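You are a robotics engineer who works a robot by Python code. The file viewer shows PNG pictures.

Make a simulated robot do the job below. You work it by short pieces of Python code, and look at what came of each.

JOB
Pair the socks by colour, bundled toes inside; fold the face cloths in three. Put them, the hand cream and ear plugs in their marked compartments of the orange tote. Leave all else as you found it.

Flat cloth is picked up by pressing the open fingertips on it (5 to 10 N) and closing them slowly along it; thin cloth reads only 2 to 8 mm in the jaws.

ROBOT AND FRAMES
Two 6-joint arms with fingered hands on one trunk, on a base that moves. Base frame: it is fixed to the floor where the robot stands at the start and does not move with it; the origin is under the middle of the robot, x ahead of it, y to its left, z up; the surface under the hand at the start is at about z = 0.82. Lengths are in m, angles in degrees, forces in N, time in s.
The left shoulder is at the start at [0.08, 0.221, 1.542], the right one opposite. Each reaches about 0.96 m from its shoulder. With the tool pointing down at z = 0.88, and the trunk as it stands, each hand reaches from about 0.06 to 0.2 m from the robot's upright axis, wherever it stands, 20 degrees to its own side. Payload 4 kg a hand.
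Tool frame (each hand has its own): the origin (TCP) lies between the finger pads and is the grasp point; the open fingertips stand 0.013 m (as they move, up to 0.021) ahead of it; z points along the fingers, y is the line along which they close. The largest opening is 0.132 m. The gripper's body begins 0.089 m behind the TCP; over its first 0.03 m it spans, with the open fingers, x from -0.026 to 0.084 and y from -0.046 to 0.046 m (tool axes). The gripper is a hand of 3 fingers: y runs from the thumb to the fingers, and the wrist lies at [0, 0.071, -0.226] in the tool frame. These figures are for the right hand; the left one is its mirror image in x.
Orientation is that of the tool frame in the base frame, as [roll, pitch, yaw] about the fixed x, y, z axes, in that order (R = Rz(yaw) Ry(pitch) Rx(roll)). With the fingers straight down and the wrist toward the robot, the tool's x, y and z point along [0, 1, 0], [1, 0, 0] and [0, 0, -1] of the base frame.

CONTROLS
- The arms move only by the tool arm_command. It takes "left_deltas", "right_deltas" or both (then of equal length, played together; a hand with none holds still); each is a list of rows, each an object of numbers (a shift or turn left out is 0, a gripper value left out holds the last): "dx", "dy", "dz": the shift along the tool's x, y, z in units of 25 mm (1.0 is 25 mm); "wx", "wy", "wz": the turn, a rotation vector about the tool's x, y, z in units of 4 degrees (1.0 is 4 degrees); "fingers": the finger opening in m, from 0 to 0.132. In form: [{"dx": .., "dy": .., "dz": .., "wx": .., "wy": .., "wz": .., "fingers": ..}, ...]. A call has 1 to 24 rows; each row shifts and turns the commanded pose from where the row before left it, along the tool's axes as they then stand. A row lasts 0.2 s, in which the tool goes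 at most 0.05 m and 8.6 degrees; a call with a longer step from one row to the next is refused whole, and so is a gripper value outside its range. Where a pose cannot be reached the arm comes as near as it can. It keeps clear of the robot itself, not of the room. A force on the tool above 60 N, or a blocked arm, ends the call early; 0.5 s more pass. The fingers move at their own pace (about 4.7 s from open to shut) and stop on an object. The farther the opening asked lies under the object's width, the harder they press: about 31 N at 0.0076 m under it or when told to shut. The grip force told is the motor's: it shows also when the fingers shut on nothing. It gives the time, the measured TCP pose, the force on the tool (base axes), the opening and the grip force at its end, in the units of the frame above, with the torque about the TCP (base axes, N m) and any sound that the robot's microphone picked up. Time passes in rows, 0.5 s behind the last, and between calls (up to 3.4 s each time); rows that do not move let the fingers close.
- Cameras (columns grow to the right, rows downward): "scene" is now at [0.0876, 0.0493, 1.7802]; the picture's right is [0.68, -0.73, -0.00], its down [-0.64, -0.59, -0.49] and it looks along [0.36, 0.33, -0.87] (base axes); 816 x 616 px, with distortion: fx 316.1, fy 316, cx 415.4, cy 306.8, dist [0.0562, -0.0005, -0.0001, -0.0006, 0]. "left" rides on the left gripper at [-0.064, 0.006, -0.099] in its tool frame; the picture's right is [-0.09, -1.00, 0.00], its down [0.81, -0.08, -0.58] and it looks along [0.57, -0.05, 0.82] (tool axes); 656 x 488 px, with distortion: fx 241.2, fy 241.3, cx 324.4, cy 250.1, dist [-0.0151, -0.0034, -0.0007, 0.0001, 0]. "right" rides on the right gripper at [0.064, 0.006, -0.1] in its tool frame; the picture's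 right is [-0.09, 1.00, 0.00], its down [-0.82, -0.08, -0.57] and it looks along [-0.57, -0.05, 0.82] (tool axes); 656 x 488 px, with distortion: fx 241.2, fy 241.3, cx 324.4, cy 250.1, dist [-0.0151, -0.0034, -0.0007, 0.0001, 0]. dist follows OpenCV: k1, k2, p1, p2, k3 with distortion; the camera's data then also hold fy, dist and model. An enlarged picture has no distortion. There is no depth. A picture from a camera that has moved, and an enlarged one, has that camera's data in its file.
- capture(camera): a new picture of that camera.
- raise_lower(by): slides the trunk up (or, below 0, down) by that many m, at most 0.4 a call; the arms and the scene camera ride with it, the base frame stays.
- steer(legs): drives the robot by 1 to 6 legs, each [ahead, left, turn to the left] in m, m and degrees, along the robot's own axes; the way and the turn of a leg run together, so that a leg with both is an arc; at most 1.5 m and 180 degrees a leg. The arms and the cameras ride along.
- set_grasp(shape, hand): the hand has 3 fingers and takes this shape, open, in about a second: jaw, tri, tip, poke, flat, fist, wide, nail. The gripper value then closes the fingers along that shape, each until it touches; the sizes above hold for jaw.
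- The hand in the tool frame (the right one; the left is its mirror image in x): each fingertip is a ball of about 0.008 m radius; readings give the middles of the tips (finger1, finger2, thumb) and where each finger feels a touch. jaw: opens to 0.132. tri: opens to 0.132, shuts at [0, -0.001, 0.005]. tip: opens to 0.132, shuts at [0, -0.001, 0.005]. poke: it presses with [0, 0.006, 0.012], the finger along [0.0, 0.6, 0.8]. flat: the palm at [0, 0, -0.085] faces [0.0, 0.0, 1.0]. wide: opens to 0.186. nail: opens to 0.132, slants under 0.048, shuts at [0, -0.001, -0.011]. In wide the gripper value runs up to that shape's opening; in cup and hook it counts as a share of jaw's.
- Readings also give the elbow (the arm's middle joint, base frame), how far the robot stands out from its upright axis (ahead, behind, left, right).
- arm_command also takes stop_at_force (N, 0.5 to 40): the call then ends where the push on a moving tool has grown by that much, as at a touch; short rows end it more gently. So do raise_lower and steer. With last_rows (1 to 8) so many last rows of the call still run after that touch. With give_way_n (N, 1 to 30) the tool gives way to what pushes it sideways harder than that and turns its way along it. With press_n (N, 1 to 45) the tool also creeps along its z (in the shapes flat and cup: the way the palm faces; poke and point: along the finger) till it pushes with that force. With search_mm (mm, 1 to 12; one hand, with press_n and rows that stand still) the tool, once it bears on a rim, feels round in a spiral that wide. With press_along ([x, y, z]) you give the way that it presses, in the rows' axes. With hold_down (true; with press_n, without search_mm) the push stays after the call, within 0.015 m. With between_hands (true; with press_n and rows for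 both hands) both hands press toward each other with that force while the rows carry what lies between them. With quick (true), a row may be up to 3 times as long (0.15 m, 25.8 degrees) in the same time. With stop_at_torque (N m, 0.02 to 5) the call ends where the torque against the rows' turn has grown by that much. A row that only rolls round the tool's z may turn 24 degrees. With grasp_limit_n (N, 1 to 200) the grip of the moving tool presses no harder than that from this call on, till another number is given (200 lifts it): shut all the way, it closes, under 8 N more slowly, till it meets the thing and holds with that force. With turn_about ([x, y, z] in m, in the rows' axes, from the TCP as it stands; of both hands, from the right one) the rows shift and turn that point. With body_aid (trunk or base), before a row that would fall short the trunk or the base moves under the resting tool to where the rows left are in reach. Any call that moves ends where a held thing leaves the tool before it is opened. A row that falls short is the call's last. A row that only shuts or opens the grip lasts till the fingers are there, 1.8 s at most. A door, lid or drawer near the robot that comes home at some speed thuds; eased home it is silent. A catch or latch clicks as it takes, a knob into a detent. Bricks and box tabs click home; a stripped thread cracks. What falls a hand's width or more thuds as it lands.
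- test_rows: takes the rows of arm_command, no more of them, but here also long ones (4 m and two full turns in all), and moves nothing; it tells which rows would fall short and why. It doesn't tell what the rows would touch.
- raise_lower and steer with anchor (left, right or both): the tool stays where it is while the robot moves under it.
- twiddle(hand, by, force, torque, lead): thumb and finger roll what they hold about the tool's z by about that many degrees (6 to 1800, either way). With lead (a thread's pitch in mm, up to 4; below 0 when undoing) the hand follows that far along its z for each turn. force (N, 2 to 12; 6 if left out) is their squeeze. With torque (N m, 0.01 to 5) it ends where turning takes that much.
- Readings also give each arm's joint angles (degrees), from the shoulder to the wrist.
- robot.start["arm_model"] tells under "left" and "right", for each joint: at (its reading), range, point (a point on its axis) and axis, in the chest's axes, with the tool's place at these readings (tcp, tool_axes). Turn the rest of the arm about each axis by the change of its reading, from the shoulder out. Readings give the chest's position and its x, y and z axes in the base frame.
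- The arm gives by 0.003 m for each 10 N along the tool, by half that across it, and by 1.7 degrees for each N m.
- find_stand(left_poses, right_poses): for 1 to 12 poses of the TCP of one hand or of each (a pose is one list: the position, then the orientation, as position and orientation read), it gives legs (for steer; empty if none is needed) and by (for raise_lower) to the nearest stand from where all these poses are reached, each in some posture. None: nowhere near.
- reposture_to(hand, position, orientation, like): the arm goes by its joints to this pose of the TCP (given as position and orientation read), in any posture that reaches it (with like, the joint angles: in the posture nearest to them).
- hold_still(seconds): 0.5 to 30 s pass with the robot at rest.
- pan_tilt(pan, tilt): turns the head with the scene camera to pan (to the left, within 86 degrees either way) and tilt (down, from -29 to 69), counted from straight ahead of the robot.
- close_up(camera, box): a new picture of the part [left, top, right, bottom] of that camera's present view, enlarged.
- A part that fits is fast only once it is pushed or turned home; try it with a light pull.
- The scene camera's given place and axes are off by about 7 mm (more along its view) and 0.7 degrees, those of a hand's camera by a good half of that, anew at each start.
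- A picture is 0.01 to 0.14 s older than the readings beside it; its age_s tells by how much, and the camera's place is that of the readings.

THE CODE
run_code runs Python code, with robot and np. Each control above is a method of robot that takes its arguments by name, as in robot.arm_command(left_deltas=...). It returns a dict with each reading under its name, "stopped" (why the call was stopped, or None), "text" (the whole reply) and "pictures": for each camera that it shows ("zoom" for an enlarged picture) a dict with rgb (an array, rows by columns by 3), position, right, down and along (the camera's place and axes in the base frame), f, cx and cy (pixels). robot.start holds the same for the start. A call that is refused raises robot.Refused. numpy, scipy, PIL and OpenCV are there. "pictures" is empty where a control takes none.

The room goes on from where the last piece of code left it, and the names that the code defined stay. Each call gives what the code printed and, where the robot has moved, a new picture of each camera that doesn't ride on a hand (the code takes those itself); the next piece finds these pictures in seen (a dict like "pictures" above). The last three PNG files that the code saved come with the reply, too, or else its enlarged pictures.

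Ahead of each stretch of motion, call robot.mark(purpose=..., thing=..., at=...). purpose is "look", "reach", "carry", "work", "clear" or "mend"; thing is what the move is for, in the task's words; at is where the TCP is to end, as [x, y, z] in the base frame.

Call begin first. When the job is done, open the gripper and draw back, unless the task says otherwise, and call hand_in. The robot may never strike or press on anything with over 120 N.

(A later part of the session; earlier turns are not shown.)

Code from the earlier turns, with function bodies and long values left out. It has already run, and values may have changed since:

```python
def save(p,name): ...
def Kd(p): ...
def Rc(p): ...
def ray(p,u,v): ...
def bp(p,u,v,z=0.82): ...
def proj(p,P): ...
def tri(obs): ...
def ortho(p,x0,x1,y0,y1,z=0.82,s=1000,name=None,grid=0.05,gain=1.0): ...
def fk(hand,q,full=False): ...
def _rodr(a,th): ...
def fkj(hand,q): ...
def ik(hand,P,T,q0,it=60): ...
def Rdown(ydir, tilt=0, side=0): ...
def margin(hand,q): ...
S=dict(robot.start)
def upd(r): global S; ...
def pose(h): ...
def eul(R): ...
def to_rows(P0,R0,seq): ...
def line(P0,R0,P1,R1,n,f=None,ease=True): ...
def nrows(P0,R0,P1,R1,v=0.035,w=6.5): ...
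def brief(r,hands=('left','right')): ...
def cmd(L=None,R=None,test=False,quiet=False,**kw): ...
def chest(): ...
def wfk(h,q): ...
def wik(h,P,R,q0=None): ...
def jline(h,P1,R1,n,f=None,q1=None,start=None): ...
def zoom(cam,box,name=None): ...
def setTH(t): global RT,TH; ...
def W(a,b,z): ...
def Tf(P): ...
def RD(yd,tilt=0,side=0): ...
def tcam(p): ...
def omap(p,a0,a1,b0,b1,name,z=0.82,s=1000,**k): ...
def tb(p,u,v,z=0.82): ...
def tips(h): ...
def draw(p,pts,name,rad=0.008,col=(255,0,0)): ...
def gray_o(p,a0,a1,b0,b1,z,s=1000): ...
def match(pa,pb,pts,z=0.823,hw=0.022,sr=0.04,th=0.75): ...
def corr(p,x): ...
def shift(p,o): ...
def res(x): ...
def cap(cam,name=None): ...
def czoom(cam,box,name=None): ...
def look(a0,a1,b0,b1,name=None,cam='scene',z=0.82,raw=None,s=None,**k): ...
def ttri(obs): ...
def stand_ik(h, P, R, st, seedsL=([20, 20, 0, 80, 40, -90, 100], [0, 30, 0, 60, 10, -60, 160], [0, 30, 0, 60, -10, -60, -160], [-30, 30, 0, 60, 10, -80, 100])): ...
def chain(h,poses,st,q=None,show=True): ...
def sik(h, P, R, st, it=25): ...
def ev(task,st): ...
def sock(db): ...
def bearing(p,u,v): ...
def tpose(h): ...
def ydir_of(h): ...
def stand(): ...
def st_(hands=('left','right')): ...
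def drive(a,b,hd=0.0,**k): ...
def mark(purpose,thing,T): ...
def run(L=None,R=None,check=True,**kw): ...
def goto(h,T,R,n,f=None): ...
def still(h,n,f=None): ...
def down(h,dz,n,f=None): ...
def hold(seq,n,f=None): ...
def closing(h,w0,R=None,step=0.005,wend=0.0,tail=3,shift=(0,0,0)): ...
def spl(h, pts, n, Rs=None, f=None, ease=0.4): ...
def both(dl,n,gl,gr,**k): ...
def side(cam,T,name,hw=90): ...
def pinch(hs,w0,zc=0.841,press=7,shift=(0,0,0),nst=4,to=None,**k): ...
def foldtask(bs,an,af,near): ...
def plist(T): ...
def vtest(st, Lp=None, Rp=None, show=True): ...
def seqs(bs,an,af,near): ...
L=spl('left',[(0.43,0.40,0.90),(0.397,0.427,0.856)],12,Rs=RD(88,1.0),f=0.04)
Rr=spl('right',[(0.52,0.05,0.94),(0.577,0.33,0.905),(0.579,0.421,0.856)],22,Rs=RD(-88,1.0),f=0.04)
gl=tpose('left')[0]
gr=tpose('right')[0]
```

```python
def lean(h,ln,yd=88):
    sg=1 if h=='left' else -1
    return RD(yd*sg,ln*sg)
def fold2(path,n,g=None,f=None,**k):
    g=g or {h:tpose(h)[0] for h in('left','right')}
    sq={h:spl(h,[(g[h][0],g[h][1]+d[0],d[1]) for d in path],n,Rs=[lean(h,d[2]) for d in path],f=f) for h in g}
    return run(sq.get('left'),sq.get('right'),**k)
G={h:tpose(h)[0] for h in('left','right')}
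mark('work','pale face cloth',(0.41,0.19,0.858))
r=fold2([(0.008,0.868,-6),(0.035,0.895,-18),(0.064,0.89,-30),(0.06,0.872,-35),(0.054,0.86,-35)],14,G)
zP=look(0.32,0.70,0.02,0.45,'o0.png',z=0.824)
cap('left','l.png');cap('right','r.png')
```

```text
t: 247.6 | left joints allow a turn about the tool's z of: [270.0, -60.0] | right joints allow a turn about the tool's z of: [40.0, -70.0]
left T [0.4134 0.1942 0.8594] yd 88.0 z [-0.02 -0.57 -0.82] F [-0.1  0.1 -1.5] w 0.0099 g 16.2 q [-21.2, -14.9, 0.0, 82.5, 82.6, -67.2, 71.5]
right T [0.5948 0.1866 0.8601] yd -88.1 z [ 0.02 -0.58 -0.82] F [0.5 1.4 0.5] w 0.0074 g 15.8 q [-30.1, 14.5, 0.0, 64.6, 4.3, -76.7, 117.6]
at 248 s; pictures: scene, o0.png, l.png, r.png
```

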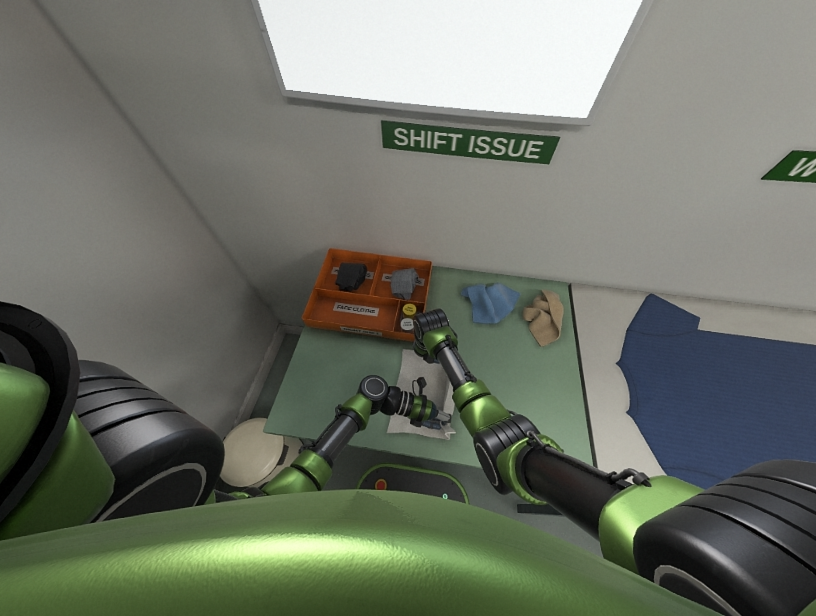

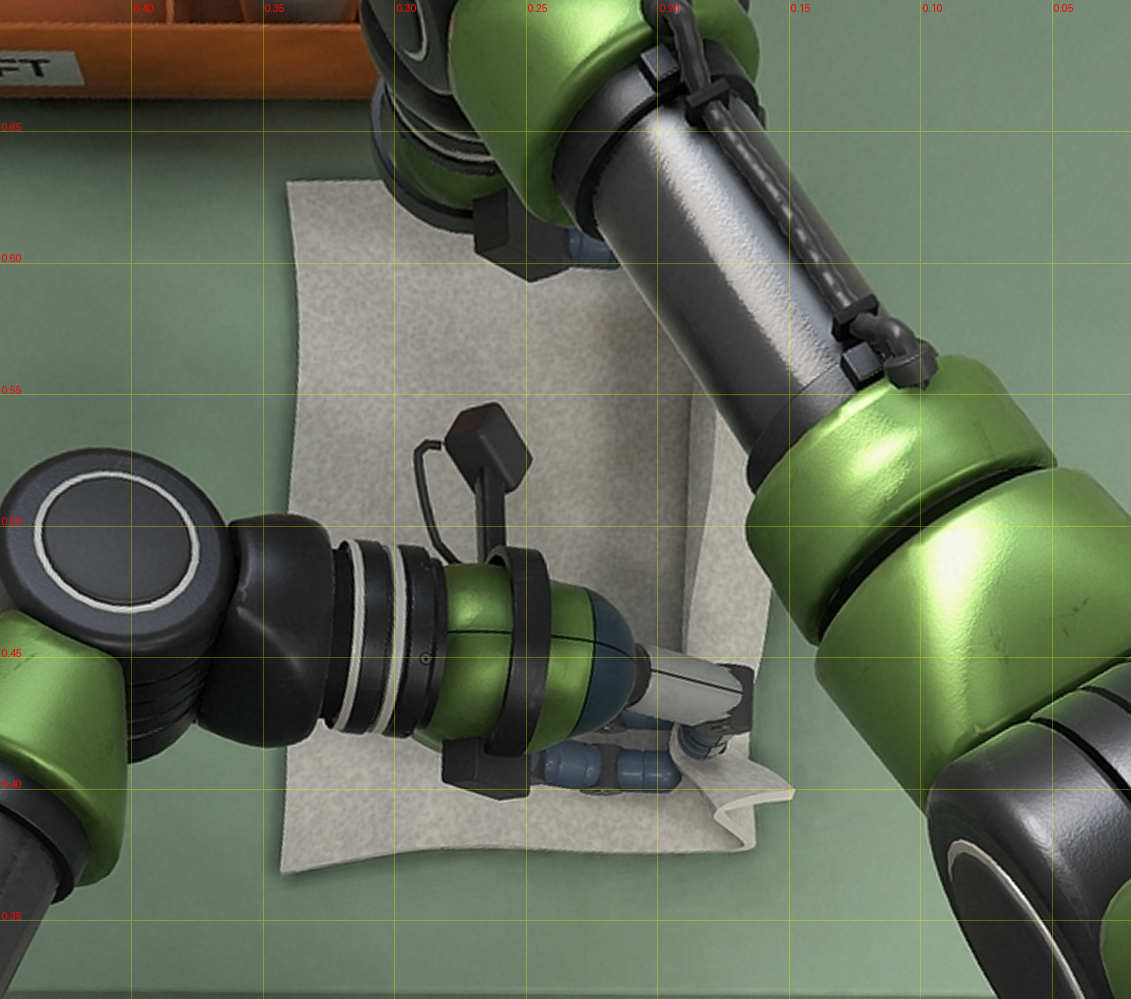

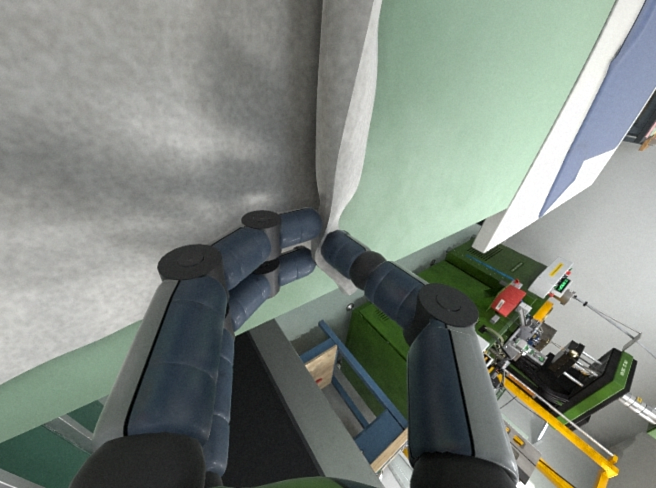

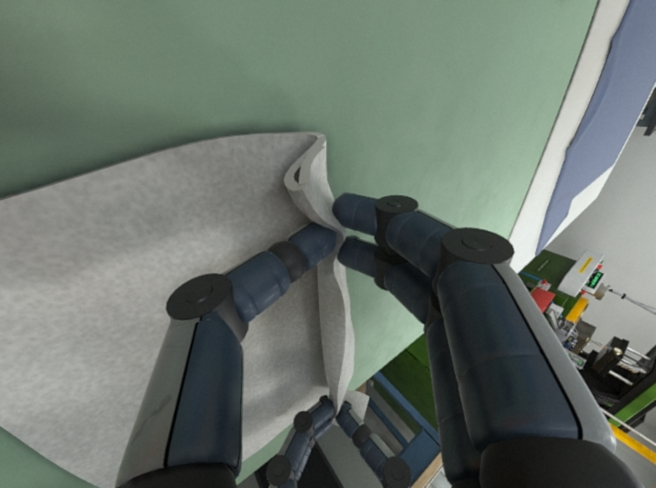

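```python
mark('clear','pale face cloth',(0.41,0.26,0.856))
G2={h:tpose(h)[0] for h in('left','right')}
r=fold2([(0.018,0.856,-30)],6,G2,f=0.04,grasp_limit_n=200)
cap('left','l.png');cap('right','r.png');look(0.34,0.5,0.12,0.3,raw='z1.png')
```

```text
t: 249.3 | left joints allow a turn about the tool's z of: [280.0, -50.0] | right joints allow a turn about the tool's z of: [40.0, -70.0]
left T [0.4133 0.2117 0.8565] yd 87.8 z [-0.01 -0.5  -0.87] F [ 0.2 -0.3 -1.2] w 0.0394 g 0.2 q [-20.4, -16.3, 0.0, 86.1, 76.1, -66.8, 75.5]
right T [0.5943 0.2046 0.8561] yd -88.2 z [ 0.02 -0.5  -0.86] F [ 0.4  0.1 -0.2] w 0.0398 g 0.1 q [-30.0, 14.2, 0.0, 65.3, 8.8, -74.7, 116.3]
at 250 s; pictures: scene, l.png, r.png, z1.png
```

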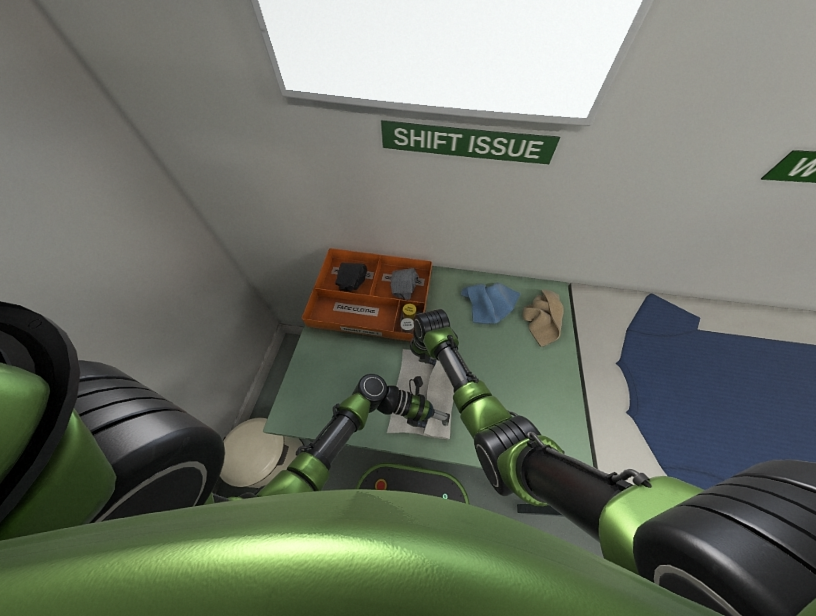

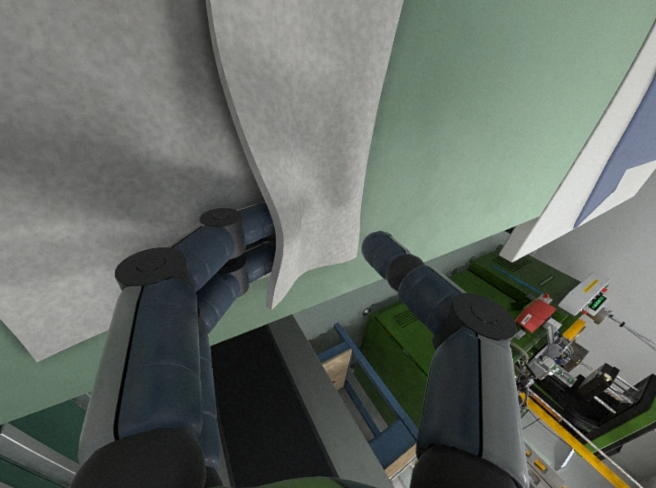

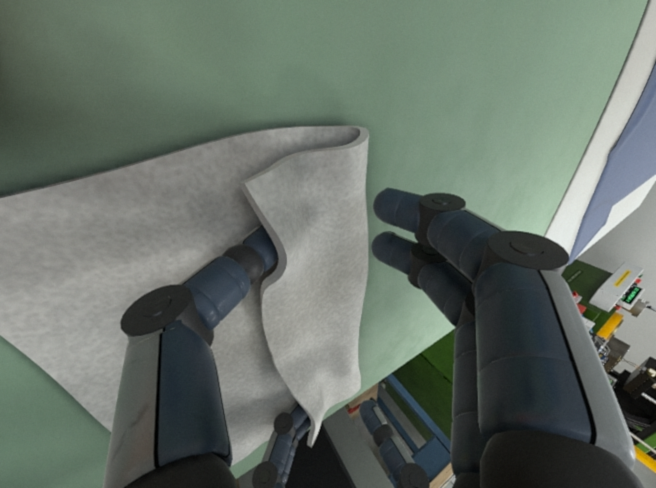

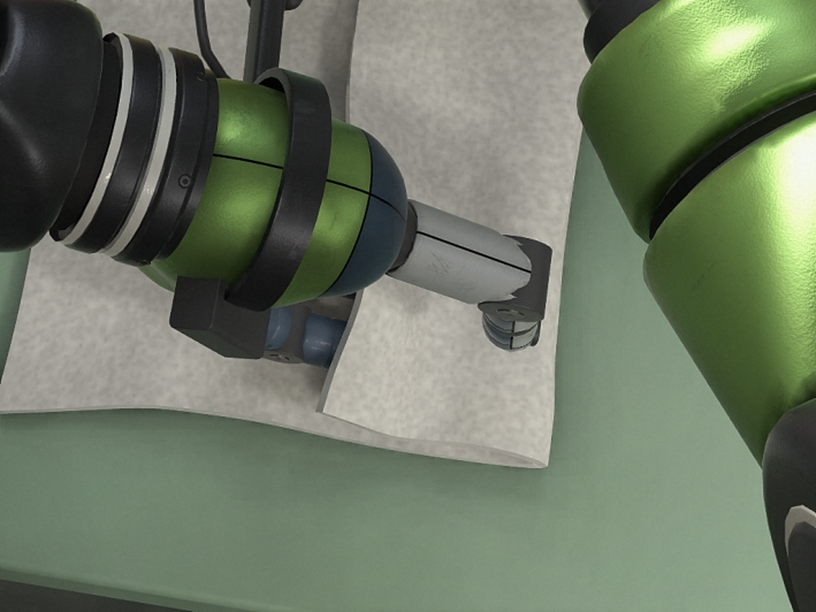

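```python
mark('reach','pale face cloth',(0.412,0.311,0.838))
L=spl('left',[(0.413,0.247,0.857),(0.413,0.285,0.866),(0.412,0.311,0.856)],11,Rs=[lean('left',-27),lean('left',-12),lean('left',1)])
Rr=spl('right',[(0.594,0.24,0.857),(0.594,0.28,0.866),(0.594,0.305,0.856)],11,Rs=[lean('right',-27),lean('right',-12),lean('right',-1)])
r=run(L,Rr)
zP=look(0.32,0.70,0.02,0.45,'o0.png',z=0.828)
for h in('left','right'):
    p=cap(h);draw(p,[np.r_[t[:2],0.826] for t in tips(h)],h+'.png')
```

```text
t: 252.9 | left joints allow a turn about the tool's z of: [80.0, -50.0] | right joints allow a turn about the tool's z of: [50.0, -100.0]
left T [0.412  0.3102 0.8553] yd 88.1 z [ 0.    0.02 -1.  ] F [ 0.1 -0.3 -0.4] w 0.0394 g 0.0 q [-22.7, -20.1, 0.0, 100.6, 38.9, -69.7, 100.0]
right T [0.5944 0.3044 0.8563] yd -87.8 z [-0.   -0.02 -1.  ] F [-0.1 -0.2 -0.6] w 0.0398 g 0.1 q [-27.5, 13.7, 0.0, 65.3, 38.6, -65.6, 103.5]
at 253 s; pictures: scene, o0.png, left.png, right.png
```

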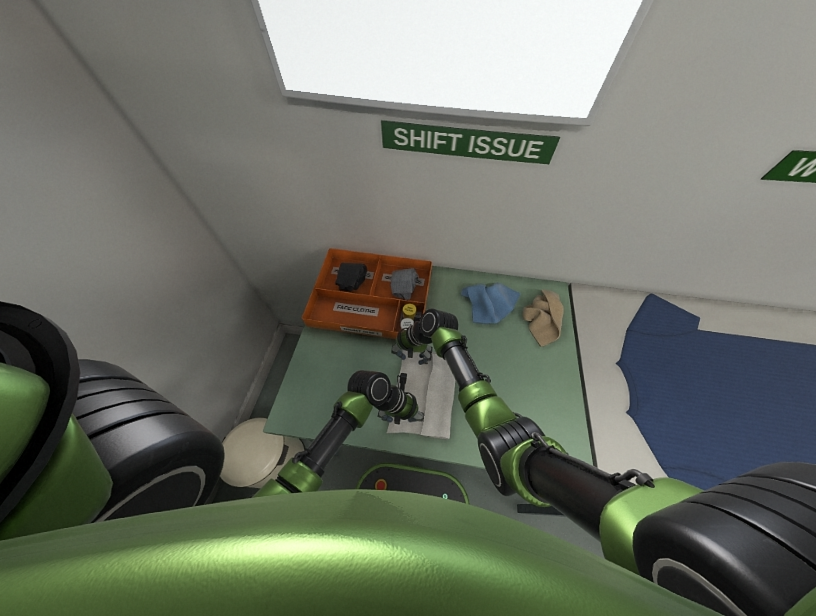

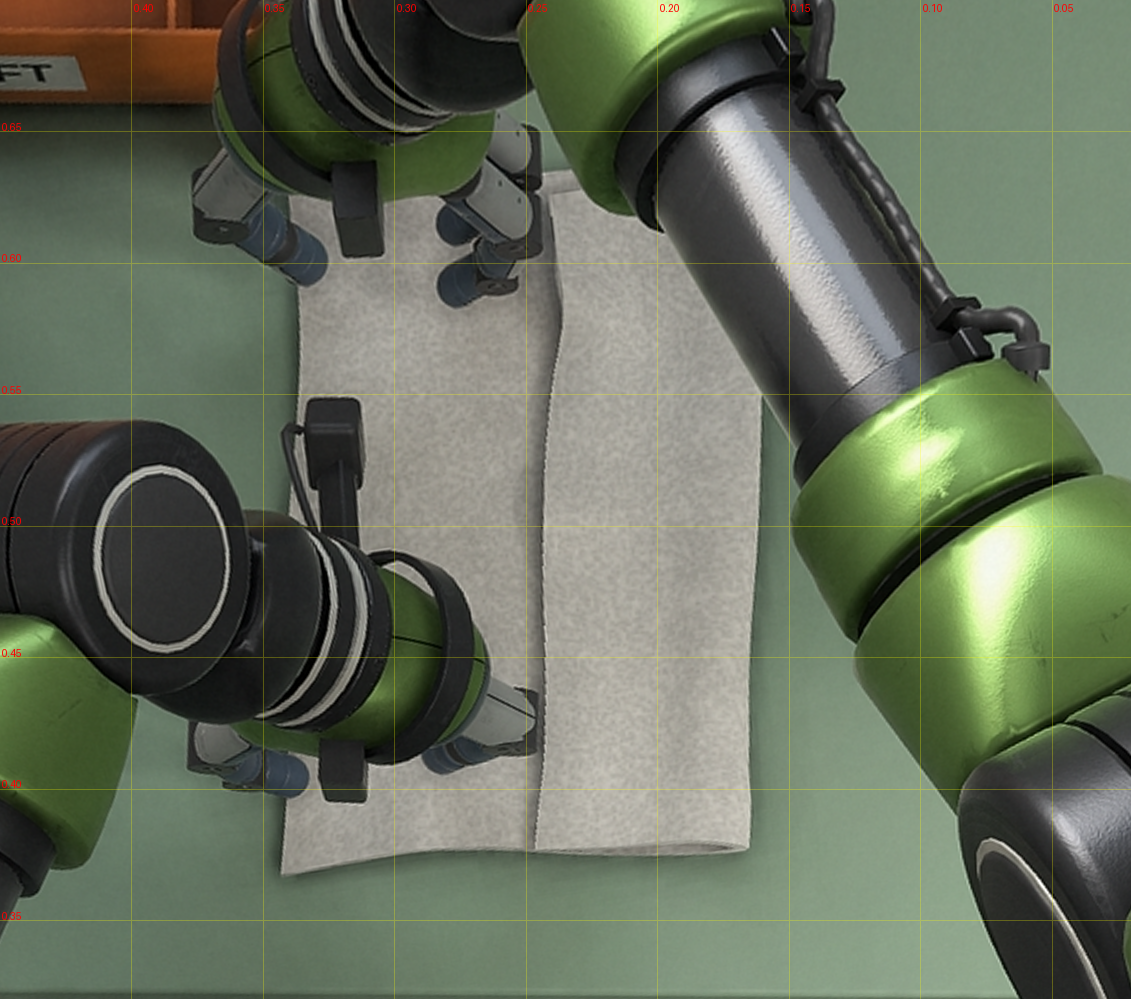

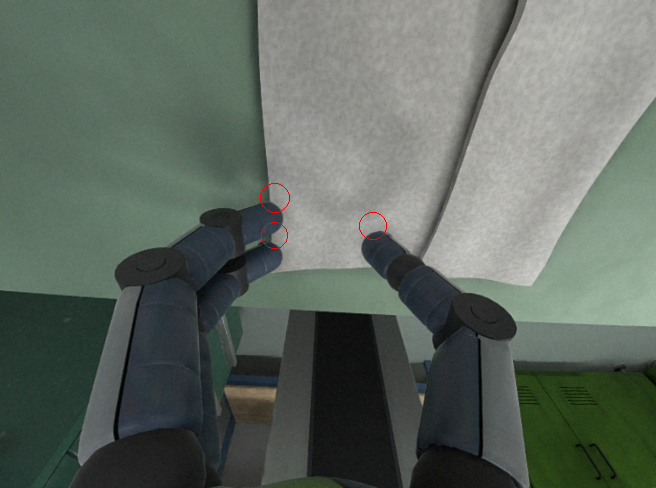

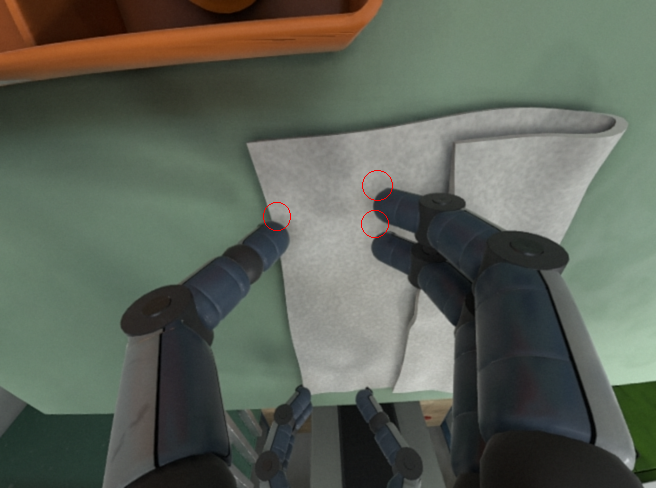

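```python
r=pinch(['left','right'],0.04,zc=0.842,press=6,shift=(0,-0.018,0),to={'left':(0.412,0.309),'right':(0.594,0.3025)},grasp_limit_n=16)
print(S['left_fingertips'],S['right_fingertips'])
czoom('left',[190,110,470,320],'z1.png');czoom('right',[190,110,470,320],'z2.png');zP=look(0.32,0.70,0.02,0.45,'o0.png',z=0.828)
```

```text
t: 256.3 | left_mean force: [-0.8, 1.56, 7.47] | right_mean force: [-1.86, 2.25, 7.31] | left joints allow a turn about the tool's z of: [100.0, -40.0] | right joints allow a turn about the tool's z of: [50.0, -80.0]
left T [0.4119 0.2918 0.834 ] yd 88.2 z [ 0.    0.02 -1.  ] F [-0.3  1.9  7.7] w 0.0123 g 16.0 q [-26.7, -17.9, 0.0, 95.2, 39.2, -64.6, 101.1]
right T [0.5943 0.2859 0.8348] yd -87.9 z [-0.   -0.01 -1.  ] F [-1.6  1.8  8.2] w 0.0142 g 15.8 q [-25.1, 13.6, 0.0, 61.5, 40.7, -63.9, 98.5]
[[-0.0123, 0.0097, 0.0035], [0.0119, 0.0106, 0.0031], [0.0001, -0.0061, 0.0004]] [[0.0125, 0.0098, 0.0029], [-0.0117, 0.0085, 0.0033], [0.0003, -0.0105, 0.0012]]
at 256 s; pictures: scene, z1.png, z2.png, o0.png
```

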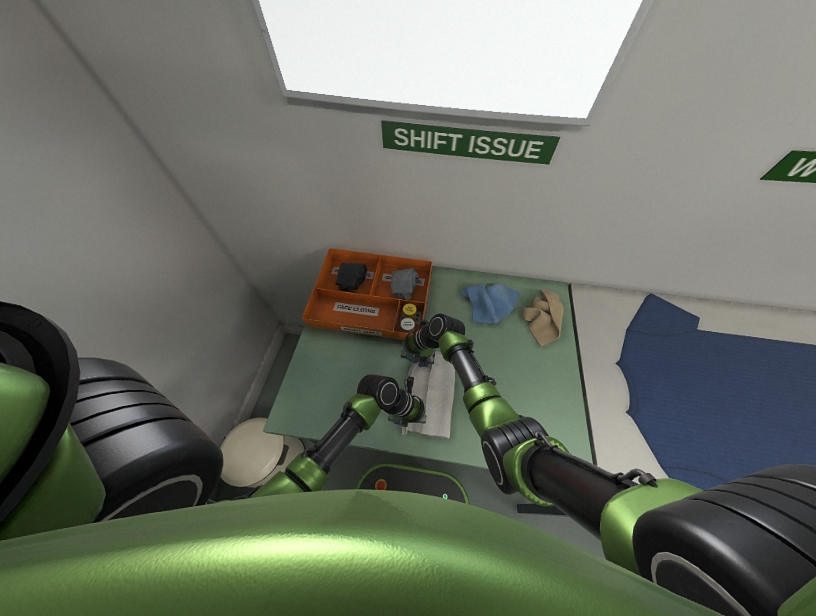

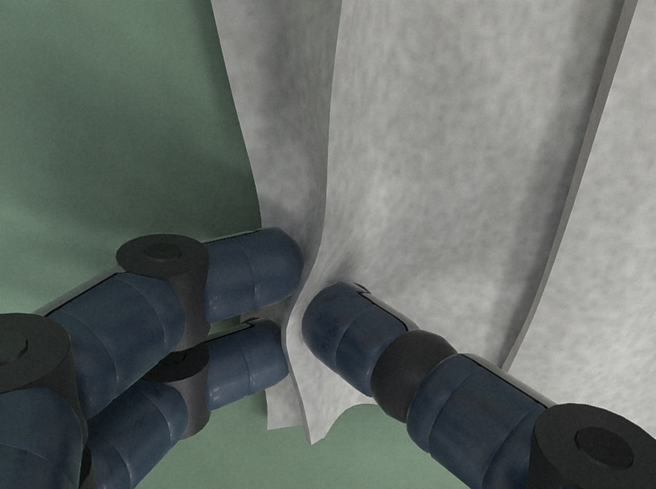

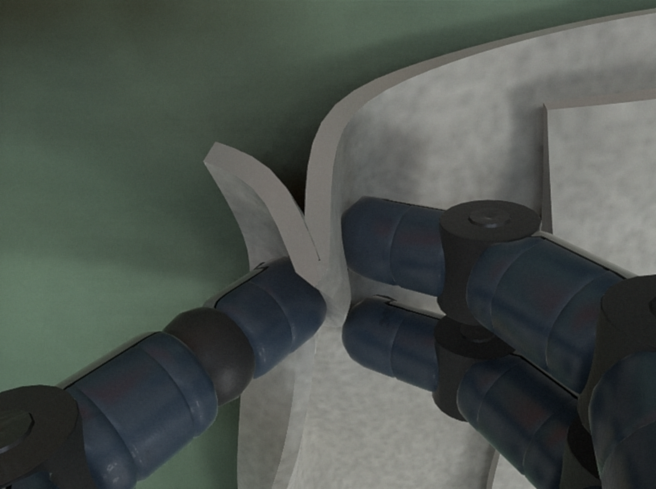

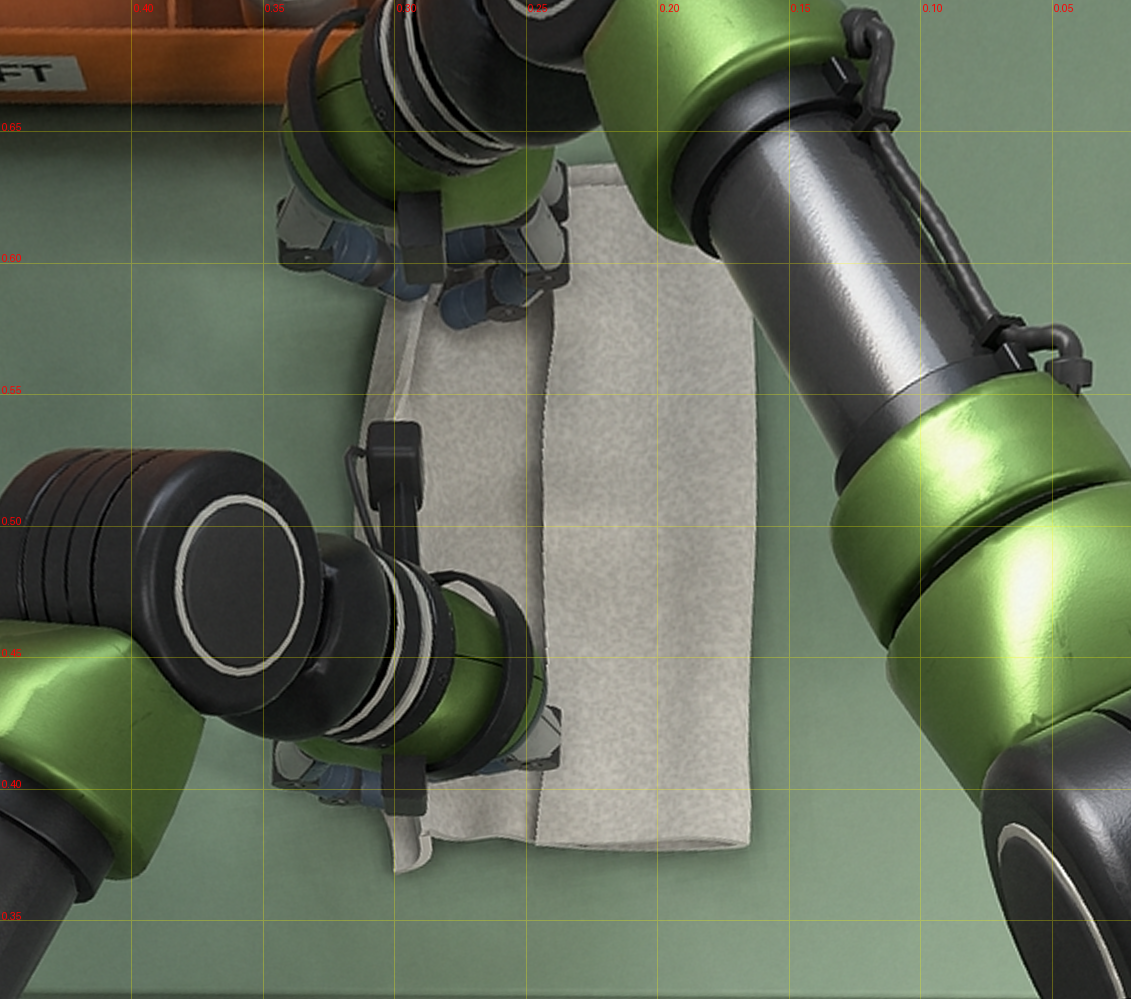

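```python
G={h:tpose(h)[0] for h in('left','right')}
mark('work','pale face cloth',(0.412,0.224,0.864))
r=fold2([(-0.012,0.862,6),(-0.04,0.884,18),(-0.068,0.881,30),(-0.069,0.871,35),(-0.067,0.864,35)],14,G)
zP=look(0.32,0.70,0.02,0.45,'o0.png',z=0.828)
cap('left','l.png');cap('right','r.png')
```

```text
t: 260.5 | left joints allow a turn about the tool's z of: [70.0, -20.0] | right joints allow a turn about the tool's z of: [80.0, -130.0]
left T [0.4118 0.2243 0.8606] yd 87.5 z [ 0.01  0.57 -0.82] F [ 0.4 -1.4 -0.1] w 0.0074 g 16.4 q [-55.7, 1.3, 0.0, 81.4, 3.4, -78.9, 142.7]
right T [0.5946 0.2184 0.8609] yd -87.9 z [-0.02  0.57 -0.82] F [ 0.1 -0.7 -0.4] w 0.007 g 16.3 q [-0.7, 10.8, 0.0, 55.3, 75.4, -84.8, 66.6]
at 261 s; pictures: scene, o0.png, l.png, r.png
```

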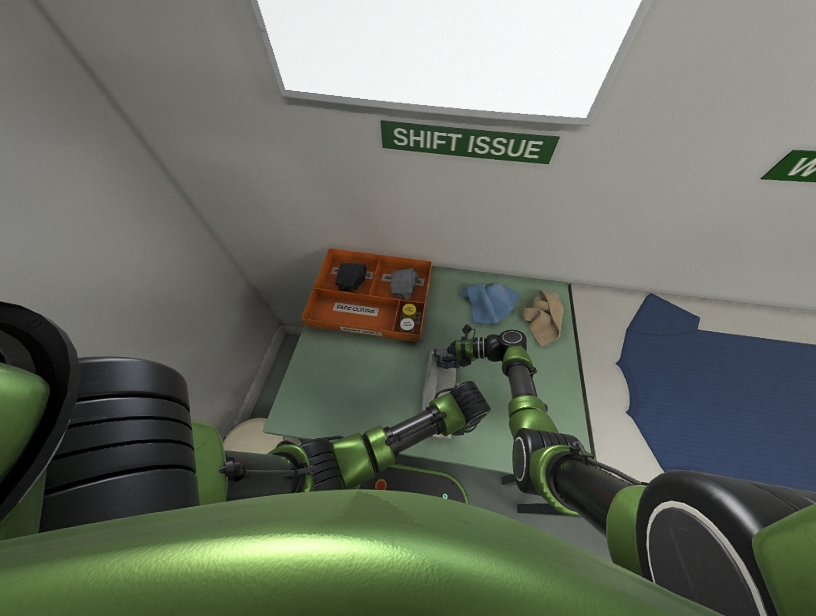

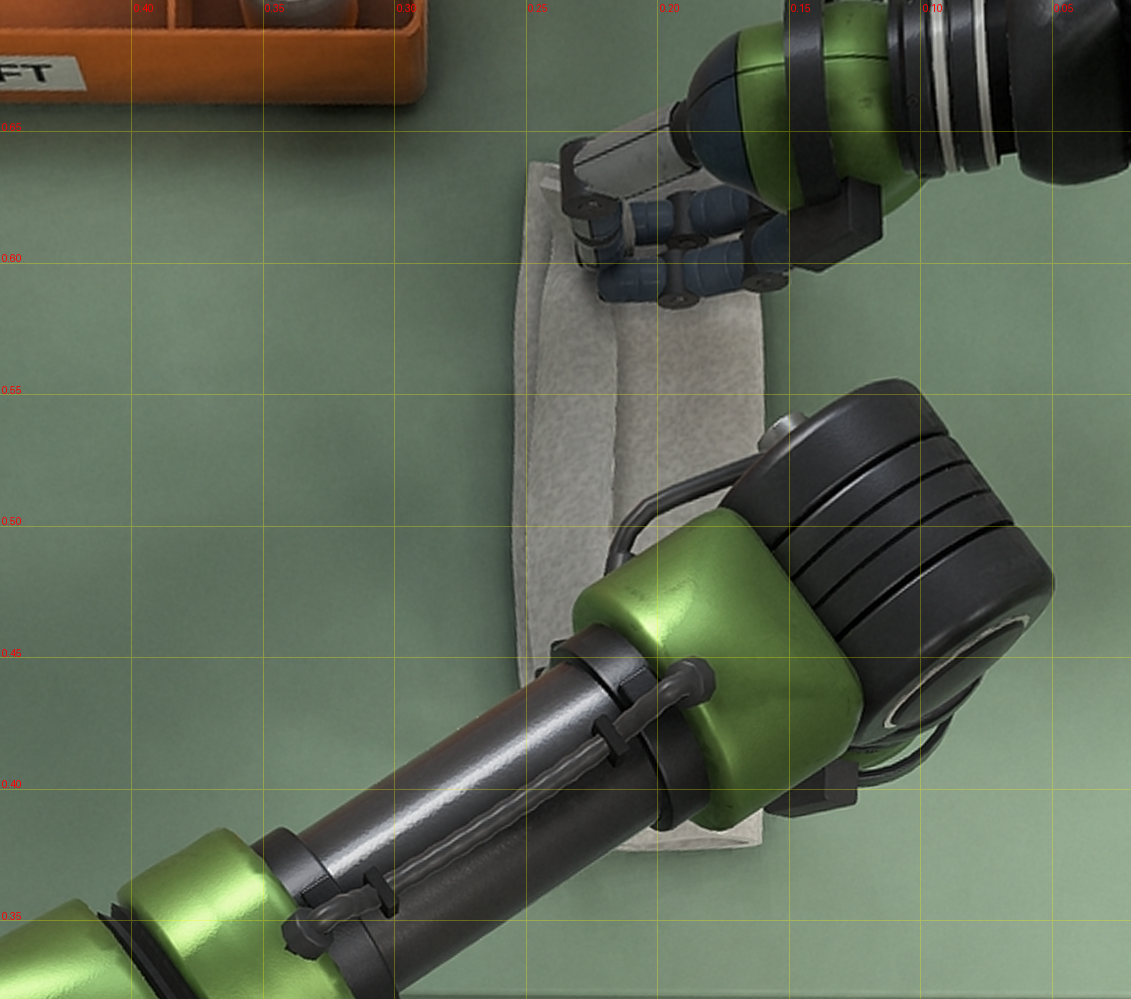

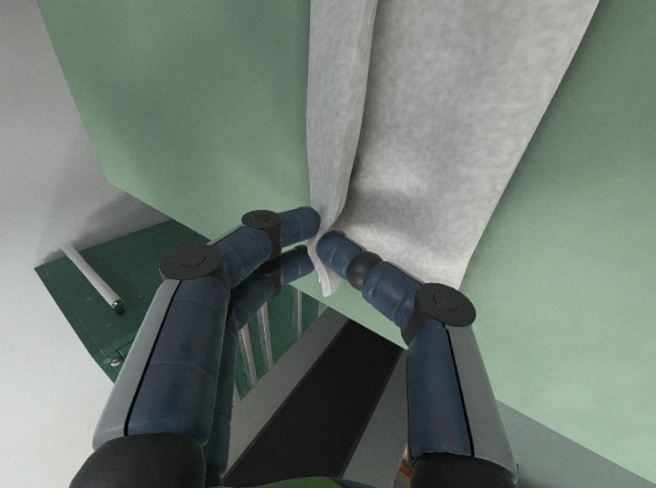

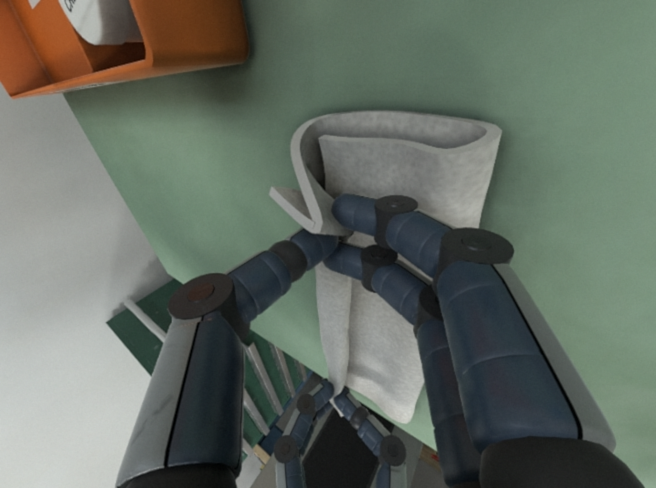

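```python
mark('clear','pale face cloth',(0.412,0.15,0.88))
G2={h:tpose(h)[0] for h in('left','right')}
r=fold2([(-0.02,0.865,27)],6,G2,f=0.04,grasp_limit_n=200)
cap('left','l0.png');cap('right','r0.png')
r=fold2([(-0.05,0.866,24),(-0.07,0.878,14)],6,G2)
cap('right','r.png')
```

```text
t: 262.9 | left joints allow a turn about the tool's z of: [70.0, -20.0] | right joints allow a turn about the tool's z of: [80.0, -140.0]
left T [0.4114 0.2044 0.8651] yd 87.9 z [ 0.02  0.46 -0.89] F [ 0.1 -0.8 -0.2] w 0.041 g 0.0 q [-55.0, -0.6, 0.0, 85.6, 7.8, -74.8, 141.1]
right T [0.5942 0.1983 0.8649] yd -88.1 z [-0.01  0.46 -0.89] F [ 0.2  0.3 -1.1] w 0.0394 g 0.0 q [-0.8, 7.8, 0.0, 64.4, 67.9, -83.7, 73.1]
t: 264.6 | left joints allow a turn about the tool's z of: [80.0, -20.0] | right joints allow a turn about the tool's z of: [70.0, -60.0]
left T [0.4126 0.1542 0.8787] yd 88.1 z [ 0.01  0.24 -0.97] F [-0.2 -0.4 -0.8] w 0.041 g 0.1 q [-54.0, -1.2, 0.0, 89.1, 17.0, -67.8, 138.2]
right T [0.5946 0.1484 0.878 ] yd -88.1 z [-0.01  0.25 -0.97] F [ 0.   0.  -1.1] w 0.0394 g 0.1 q [0.4, 5.2, 0.0, 75.8, 54.3, -86.5, 81.5]
at 265 s; pictures: scene, l0.png, r0.png, r.png
```

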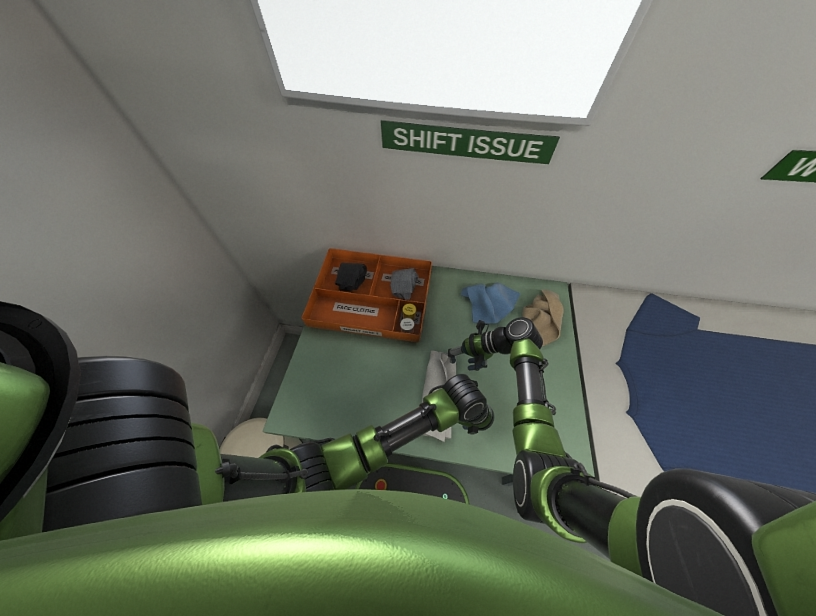

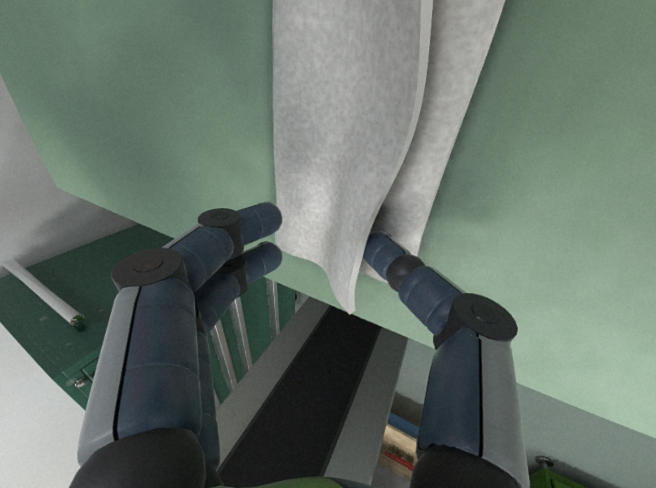

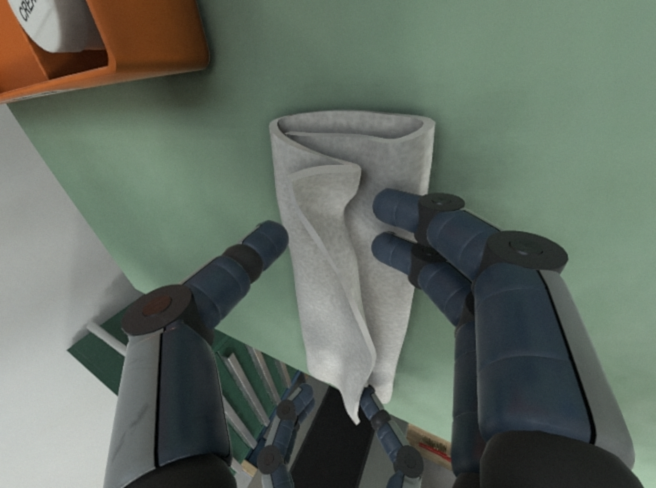

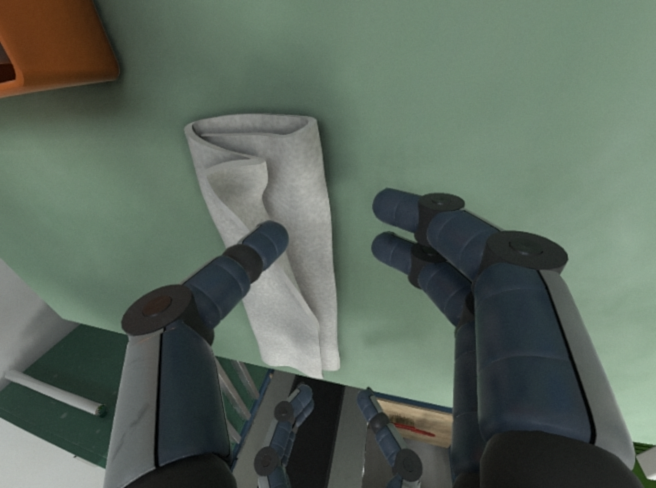

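```python
pr=czoom('right',[150,90,370,255],'z1.png');ps=look(0.5,0.68,0.12,0.3,raw='z2.png');pl=side('left',(0.56,0.21,0.84),'z3.png',hw=130)
```

```text
at 265 s; pictures: z1.png, z2.png, z3.png
```

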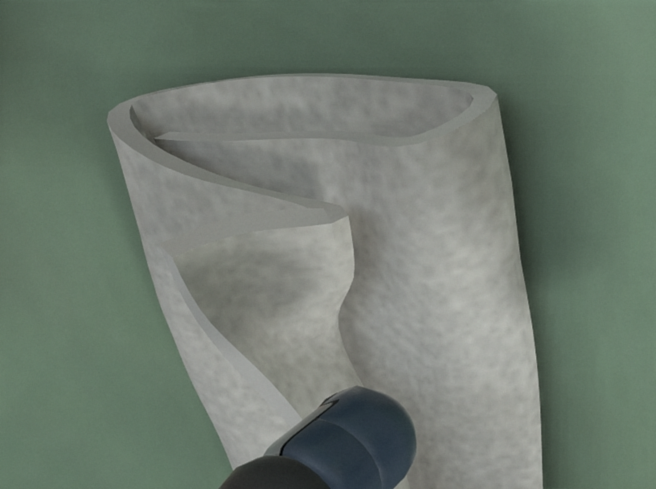

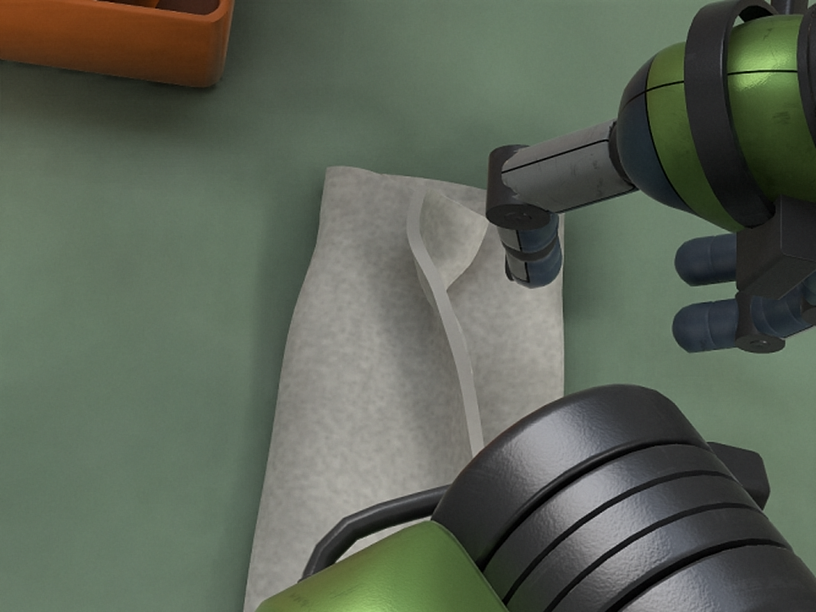

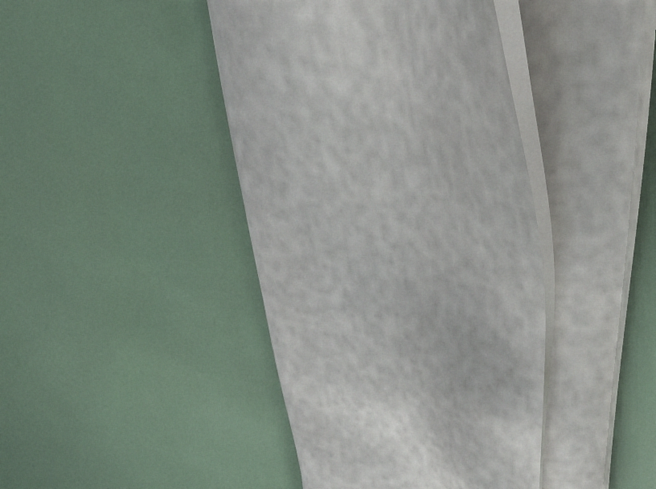

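```python
print(ttri([(pr,168,255),(ps,418,192)]),ttri([(pr,348,215),(ps,490,222)]),ttri([(pr,110,120),(ps,327,168)]))
mark('mend','pale face cloth corner',(0.606,0.125,0.856))
Rr=spl('right',[(0.60,0.165,0.897),(0.606,0.198,0.893),(0.606,0.204,0.862)],10,Rs=lean('right',-1,90),f=0.09)
r=run(None,Rr);cap('right','r0.png')
r=run(None,spl('right',[(0.606,0.17,0.858),(0.606,0.125,0.856)],7))
cap('right','r.png');ps=look(0.5,0.68,0.12,0.3,raw='z2.png')
```

```text
(array([0.618 , 0.2167, 0.863 ]), array([0.0013, 0.0013])) (array([0.6193, 0.1906, 0.8429]), array([0.0012, 0.0012])) (array([0.6352, 0.2471, 0.8319]), array([0.0006, 0.0006]))
right hand would fall short: row 9, 10 (row 9: the arm would meet the other arm; short by 0.008 m and 1.0 degrees; the last pose is in reach with the trunk moved by -0.05 m; with body_aid the robot looks for a place from which the rows are in reach)
right fingertips at the last pose, as now bent (base frame): [[0.557, 0.32, 0.858], [0.533, 0.316, 0.858], [0.531, 0.374, 0.857]]
Traceback (most recent call last):
  File "code87", line 5, in <module>
    r=run(None,Rr);cap('right','r0.png')
  File "code18", line 23, in run
    if 'every row is in reach' not in t: print(t);raise RuntimeError('short')
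                                                  ^^^^^^^^^^^^^^^^^^^^^^^^^^^
RuntimeError: short
at 265 s; pictures: scene
```

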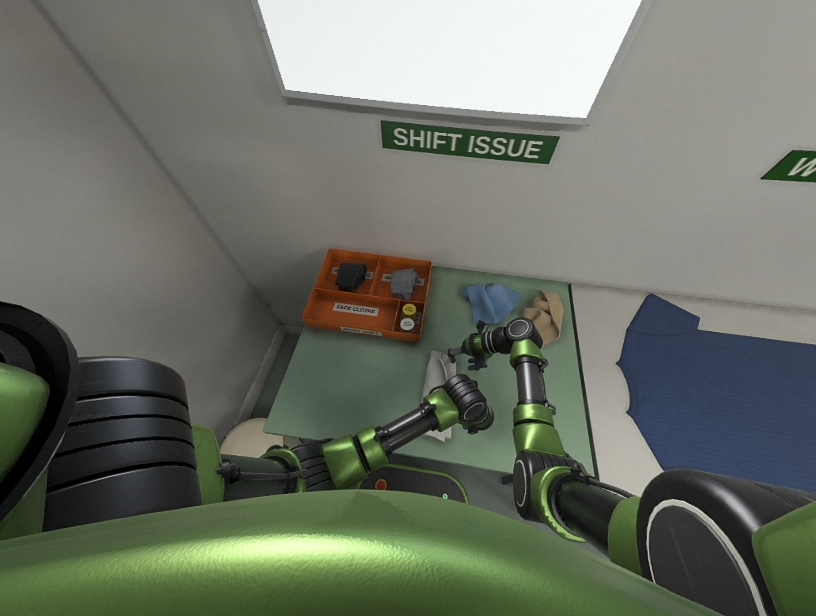

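```python
L=spl('left',[(0.41,0.17,0.90),(0.405,0.25,0.91)],8,Rs=lean('left',1,85),f=0.11)
Rr=spl('right',[(0.60,0.165,0.897),(0.606,0.19,0.893),(0.606,0.194,0.862)],10,Rs=lean('right',-1,90),f=0.09)
r=run(L,Rr);cap('right','r0.png')
r=run(None,spl('right',[(0.606,0.165,0.857),(0.606,0.118,0.855)],7))
cap('right','r.png');ps=look(0.5,0.68,0.12,0.3,raw='z2.png')
```

```text
t: 267.2 | left joints allow a turn about the tool's z of: [70.0, -40.0] | right joints allow a turn about the tool's z of: [60.0, -280.0]
left T [0.4047 0.2504 0.91  ] yd 84.9 z [ 0.    0.02 -1.  ] F [-0.  -0.2 -0.9] w 0.111 g 0.0 q [-35.0, -17.8, 0.0, 108.2, 35.2, -72.1, 113.9]
right T [0.6057 0.1948 0.8617] yd -89.9 z [ 0.01 -0.02 -1.  ] F [ 0.5  0.2 -0.2] w 0.0912 g 0.1 q [-13.8, 7.7, 0.0, 74.2, 39.2, -74.6, 95.6]
t: 269.1 | right joints allow a turn about the tool's z of: [70.0, -270.0]
right T [0.6057 0.1179 0.8555] yd -89.9 z [ 0.01 -0.02 -1.  ] F [ 0.1  0.8 -0.2] w 0.0914 g 0.1 q [-3.3, 6.0, 0.0, 75.3, 39.6, -80.7, 86.9]
at 269 s; pictures: scene, r0.png, r.png, z2.png
```

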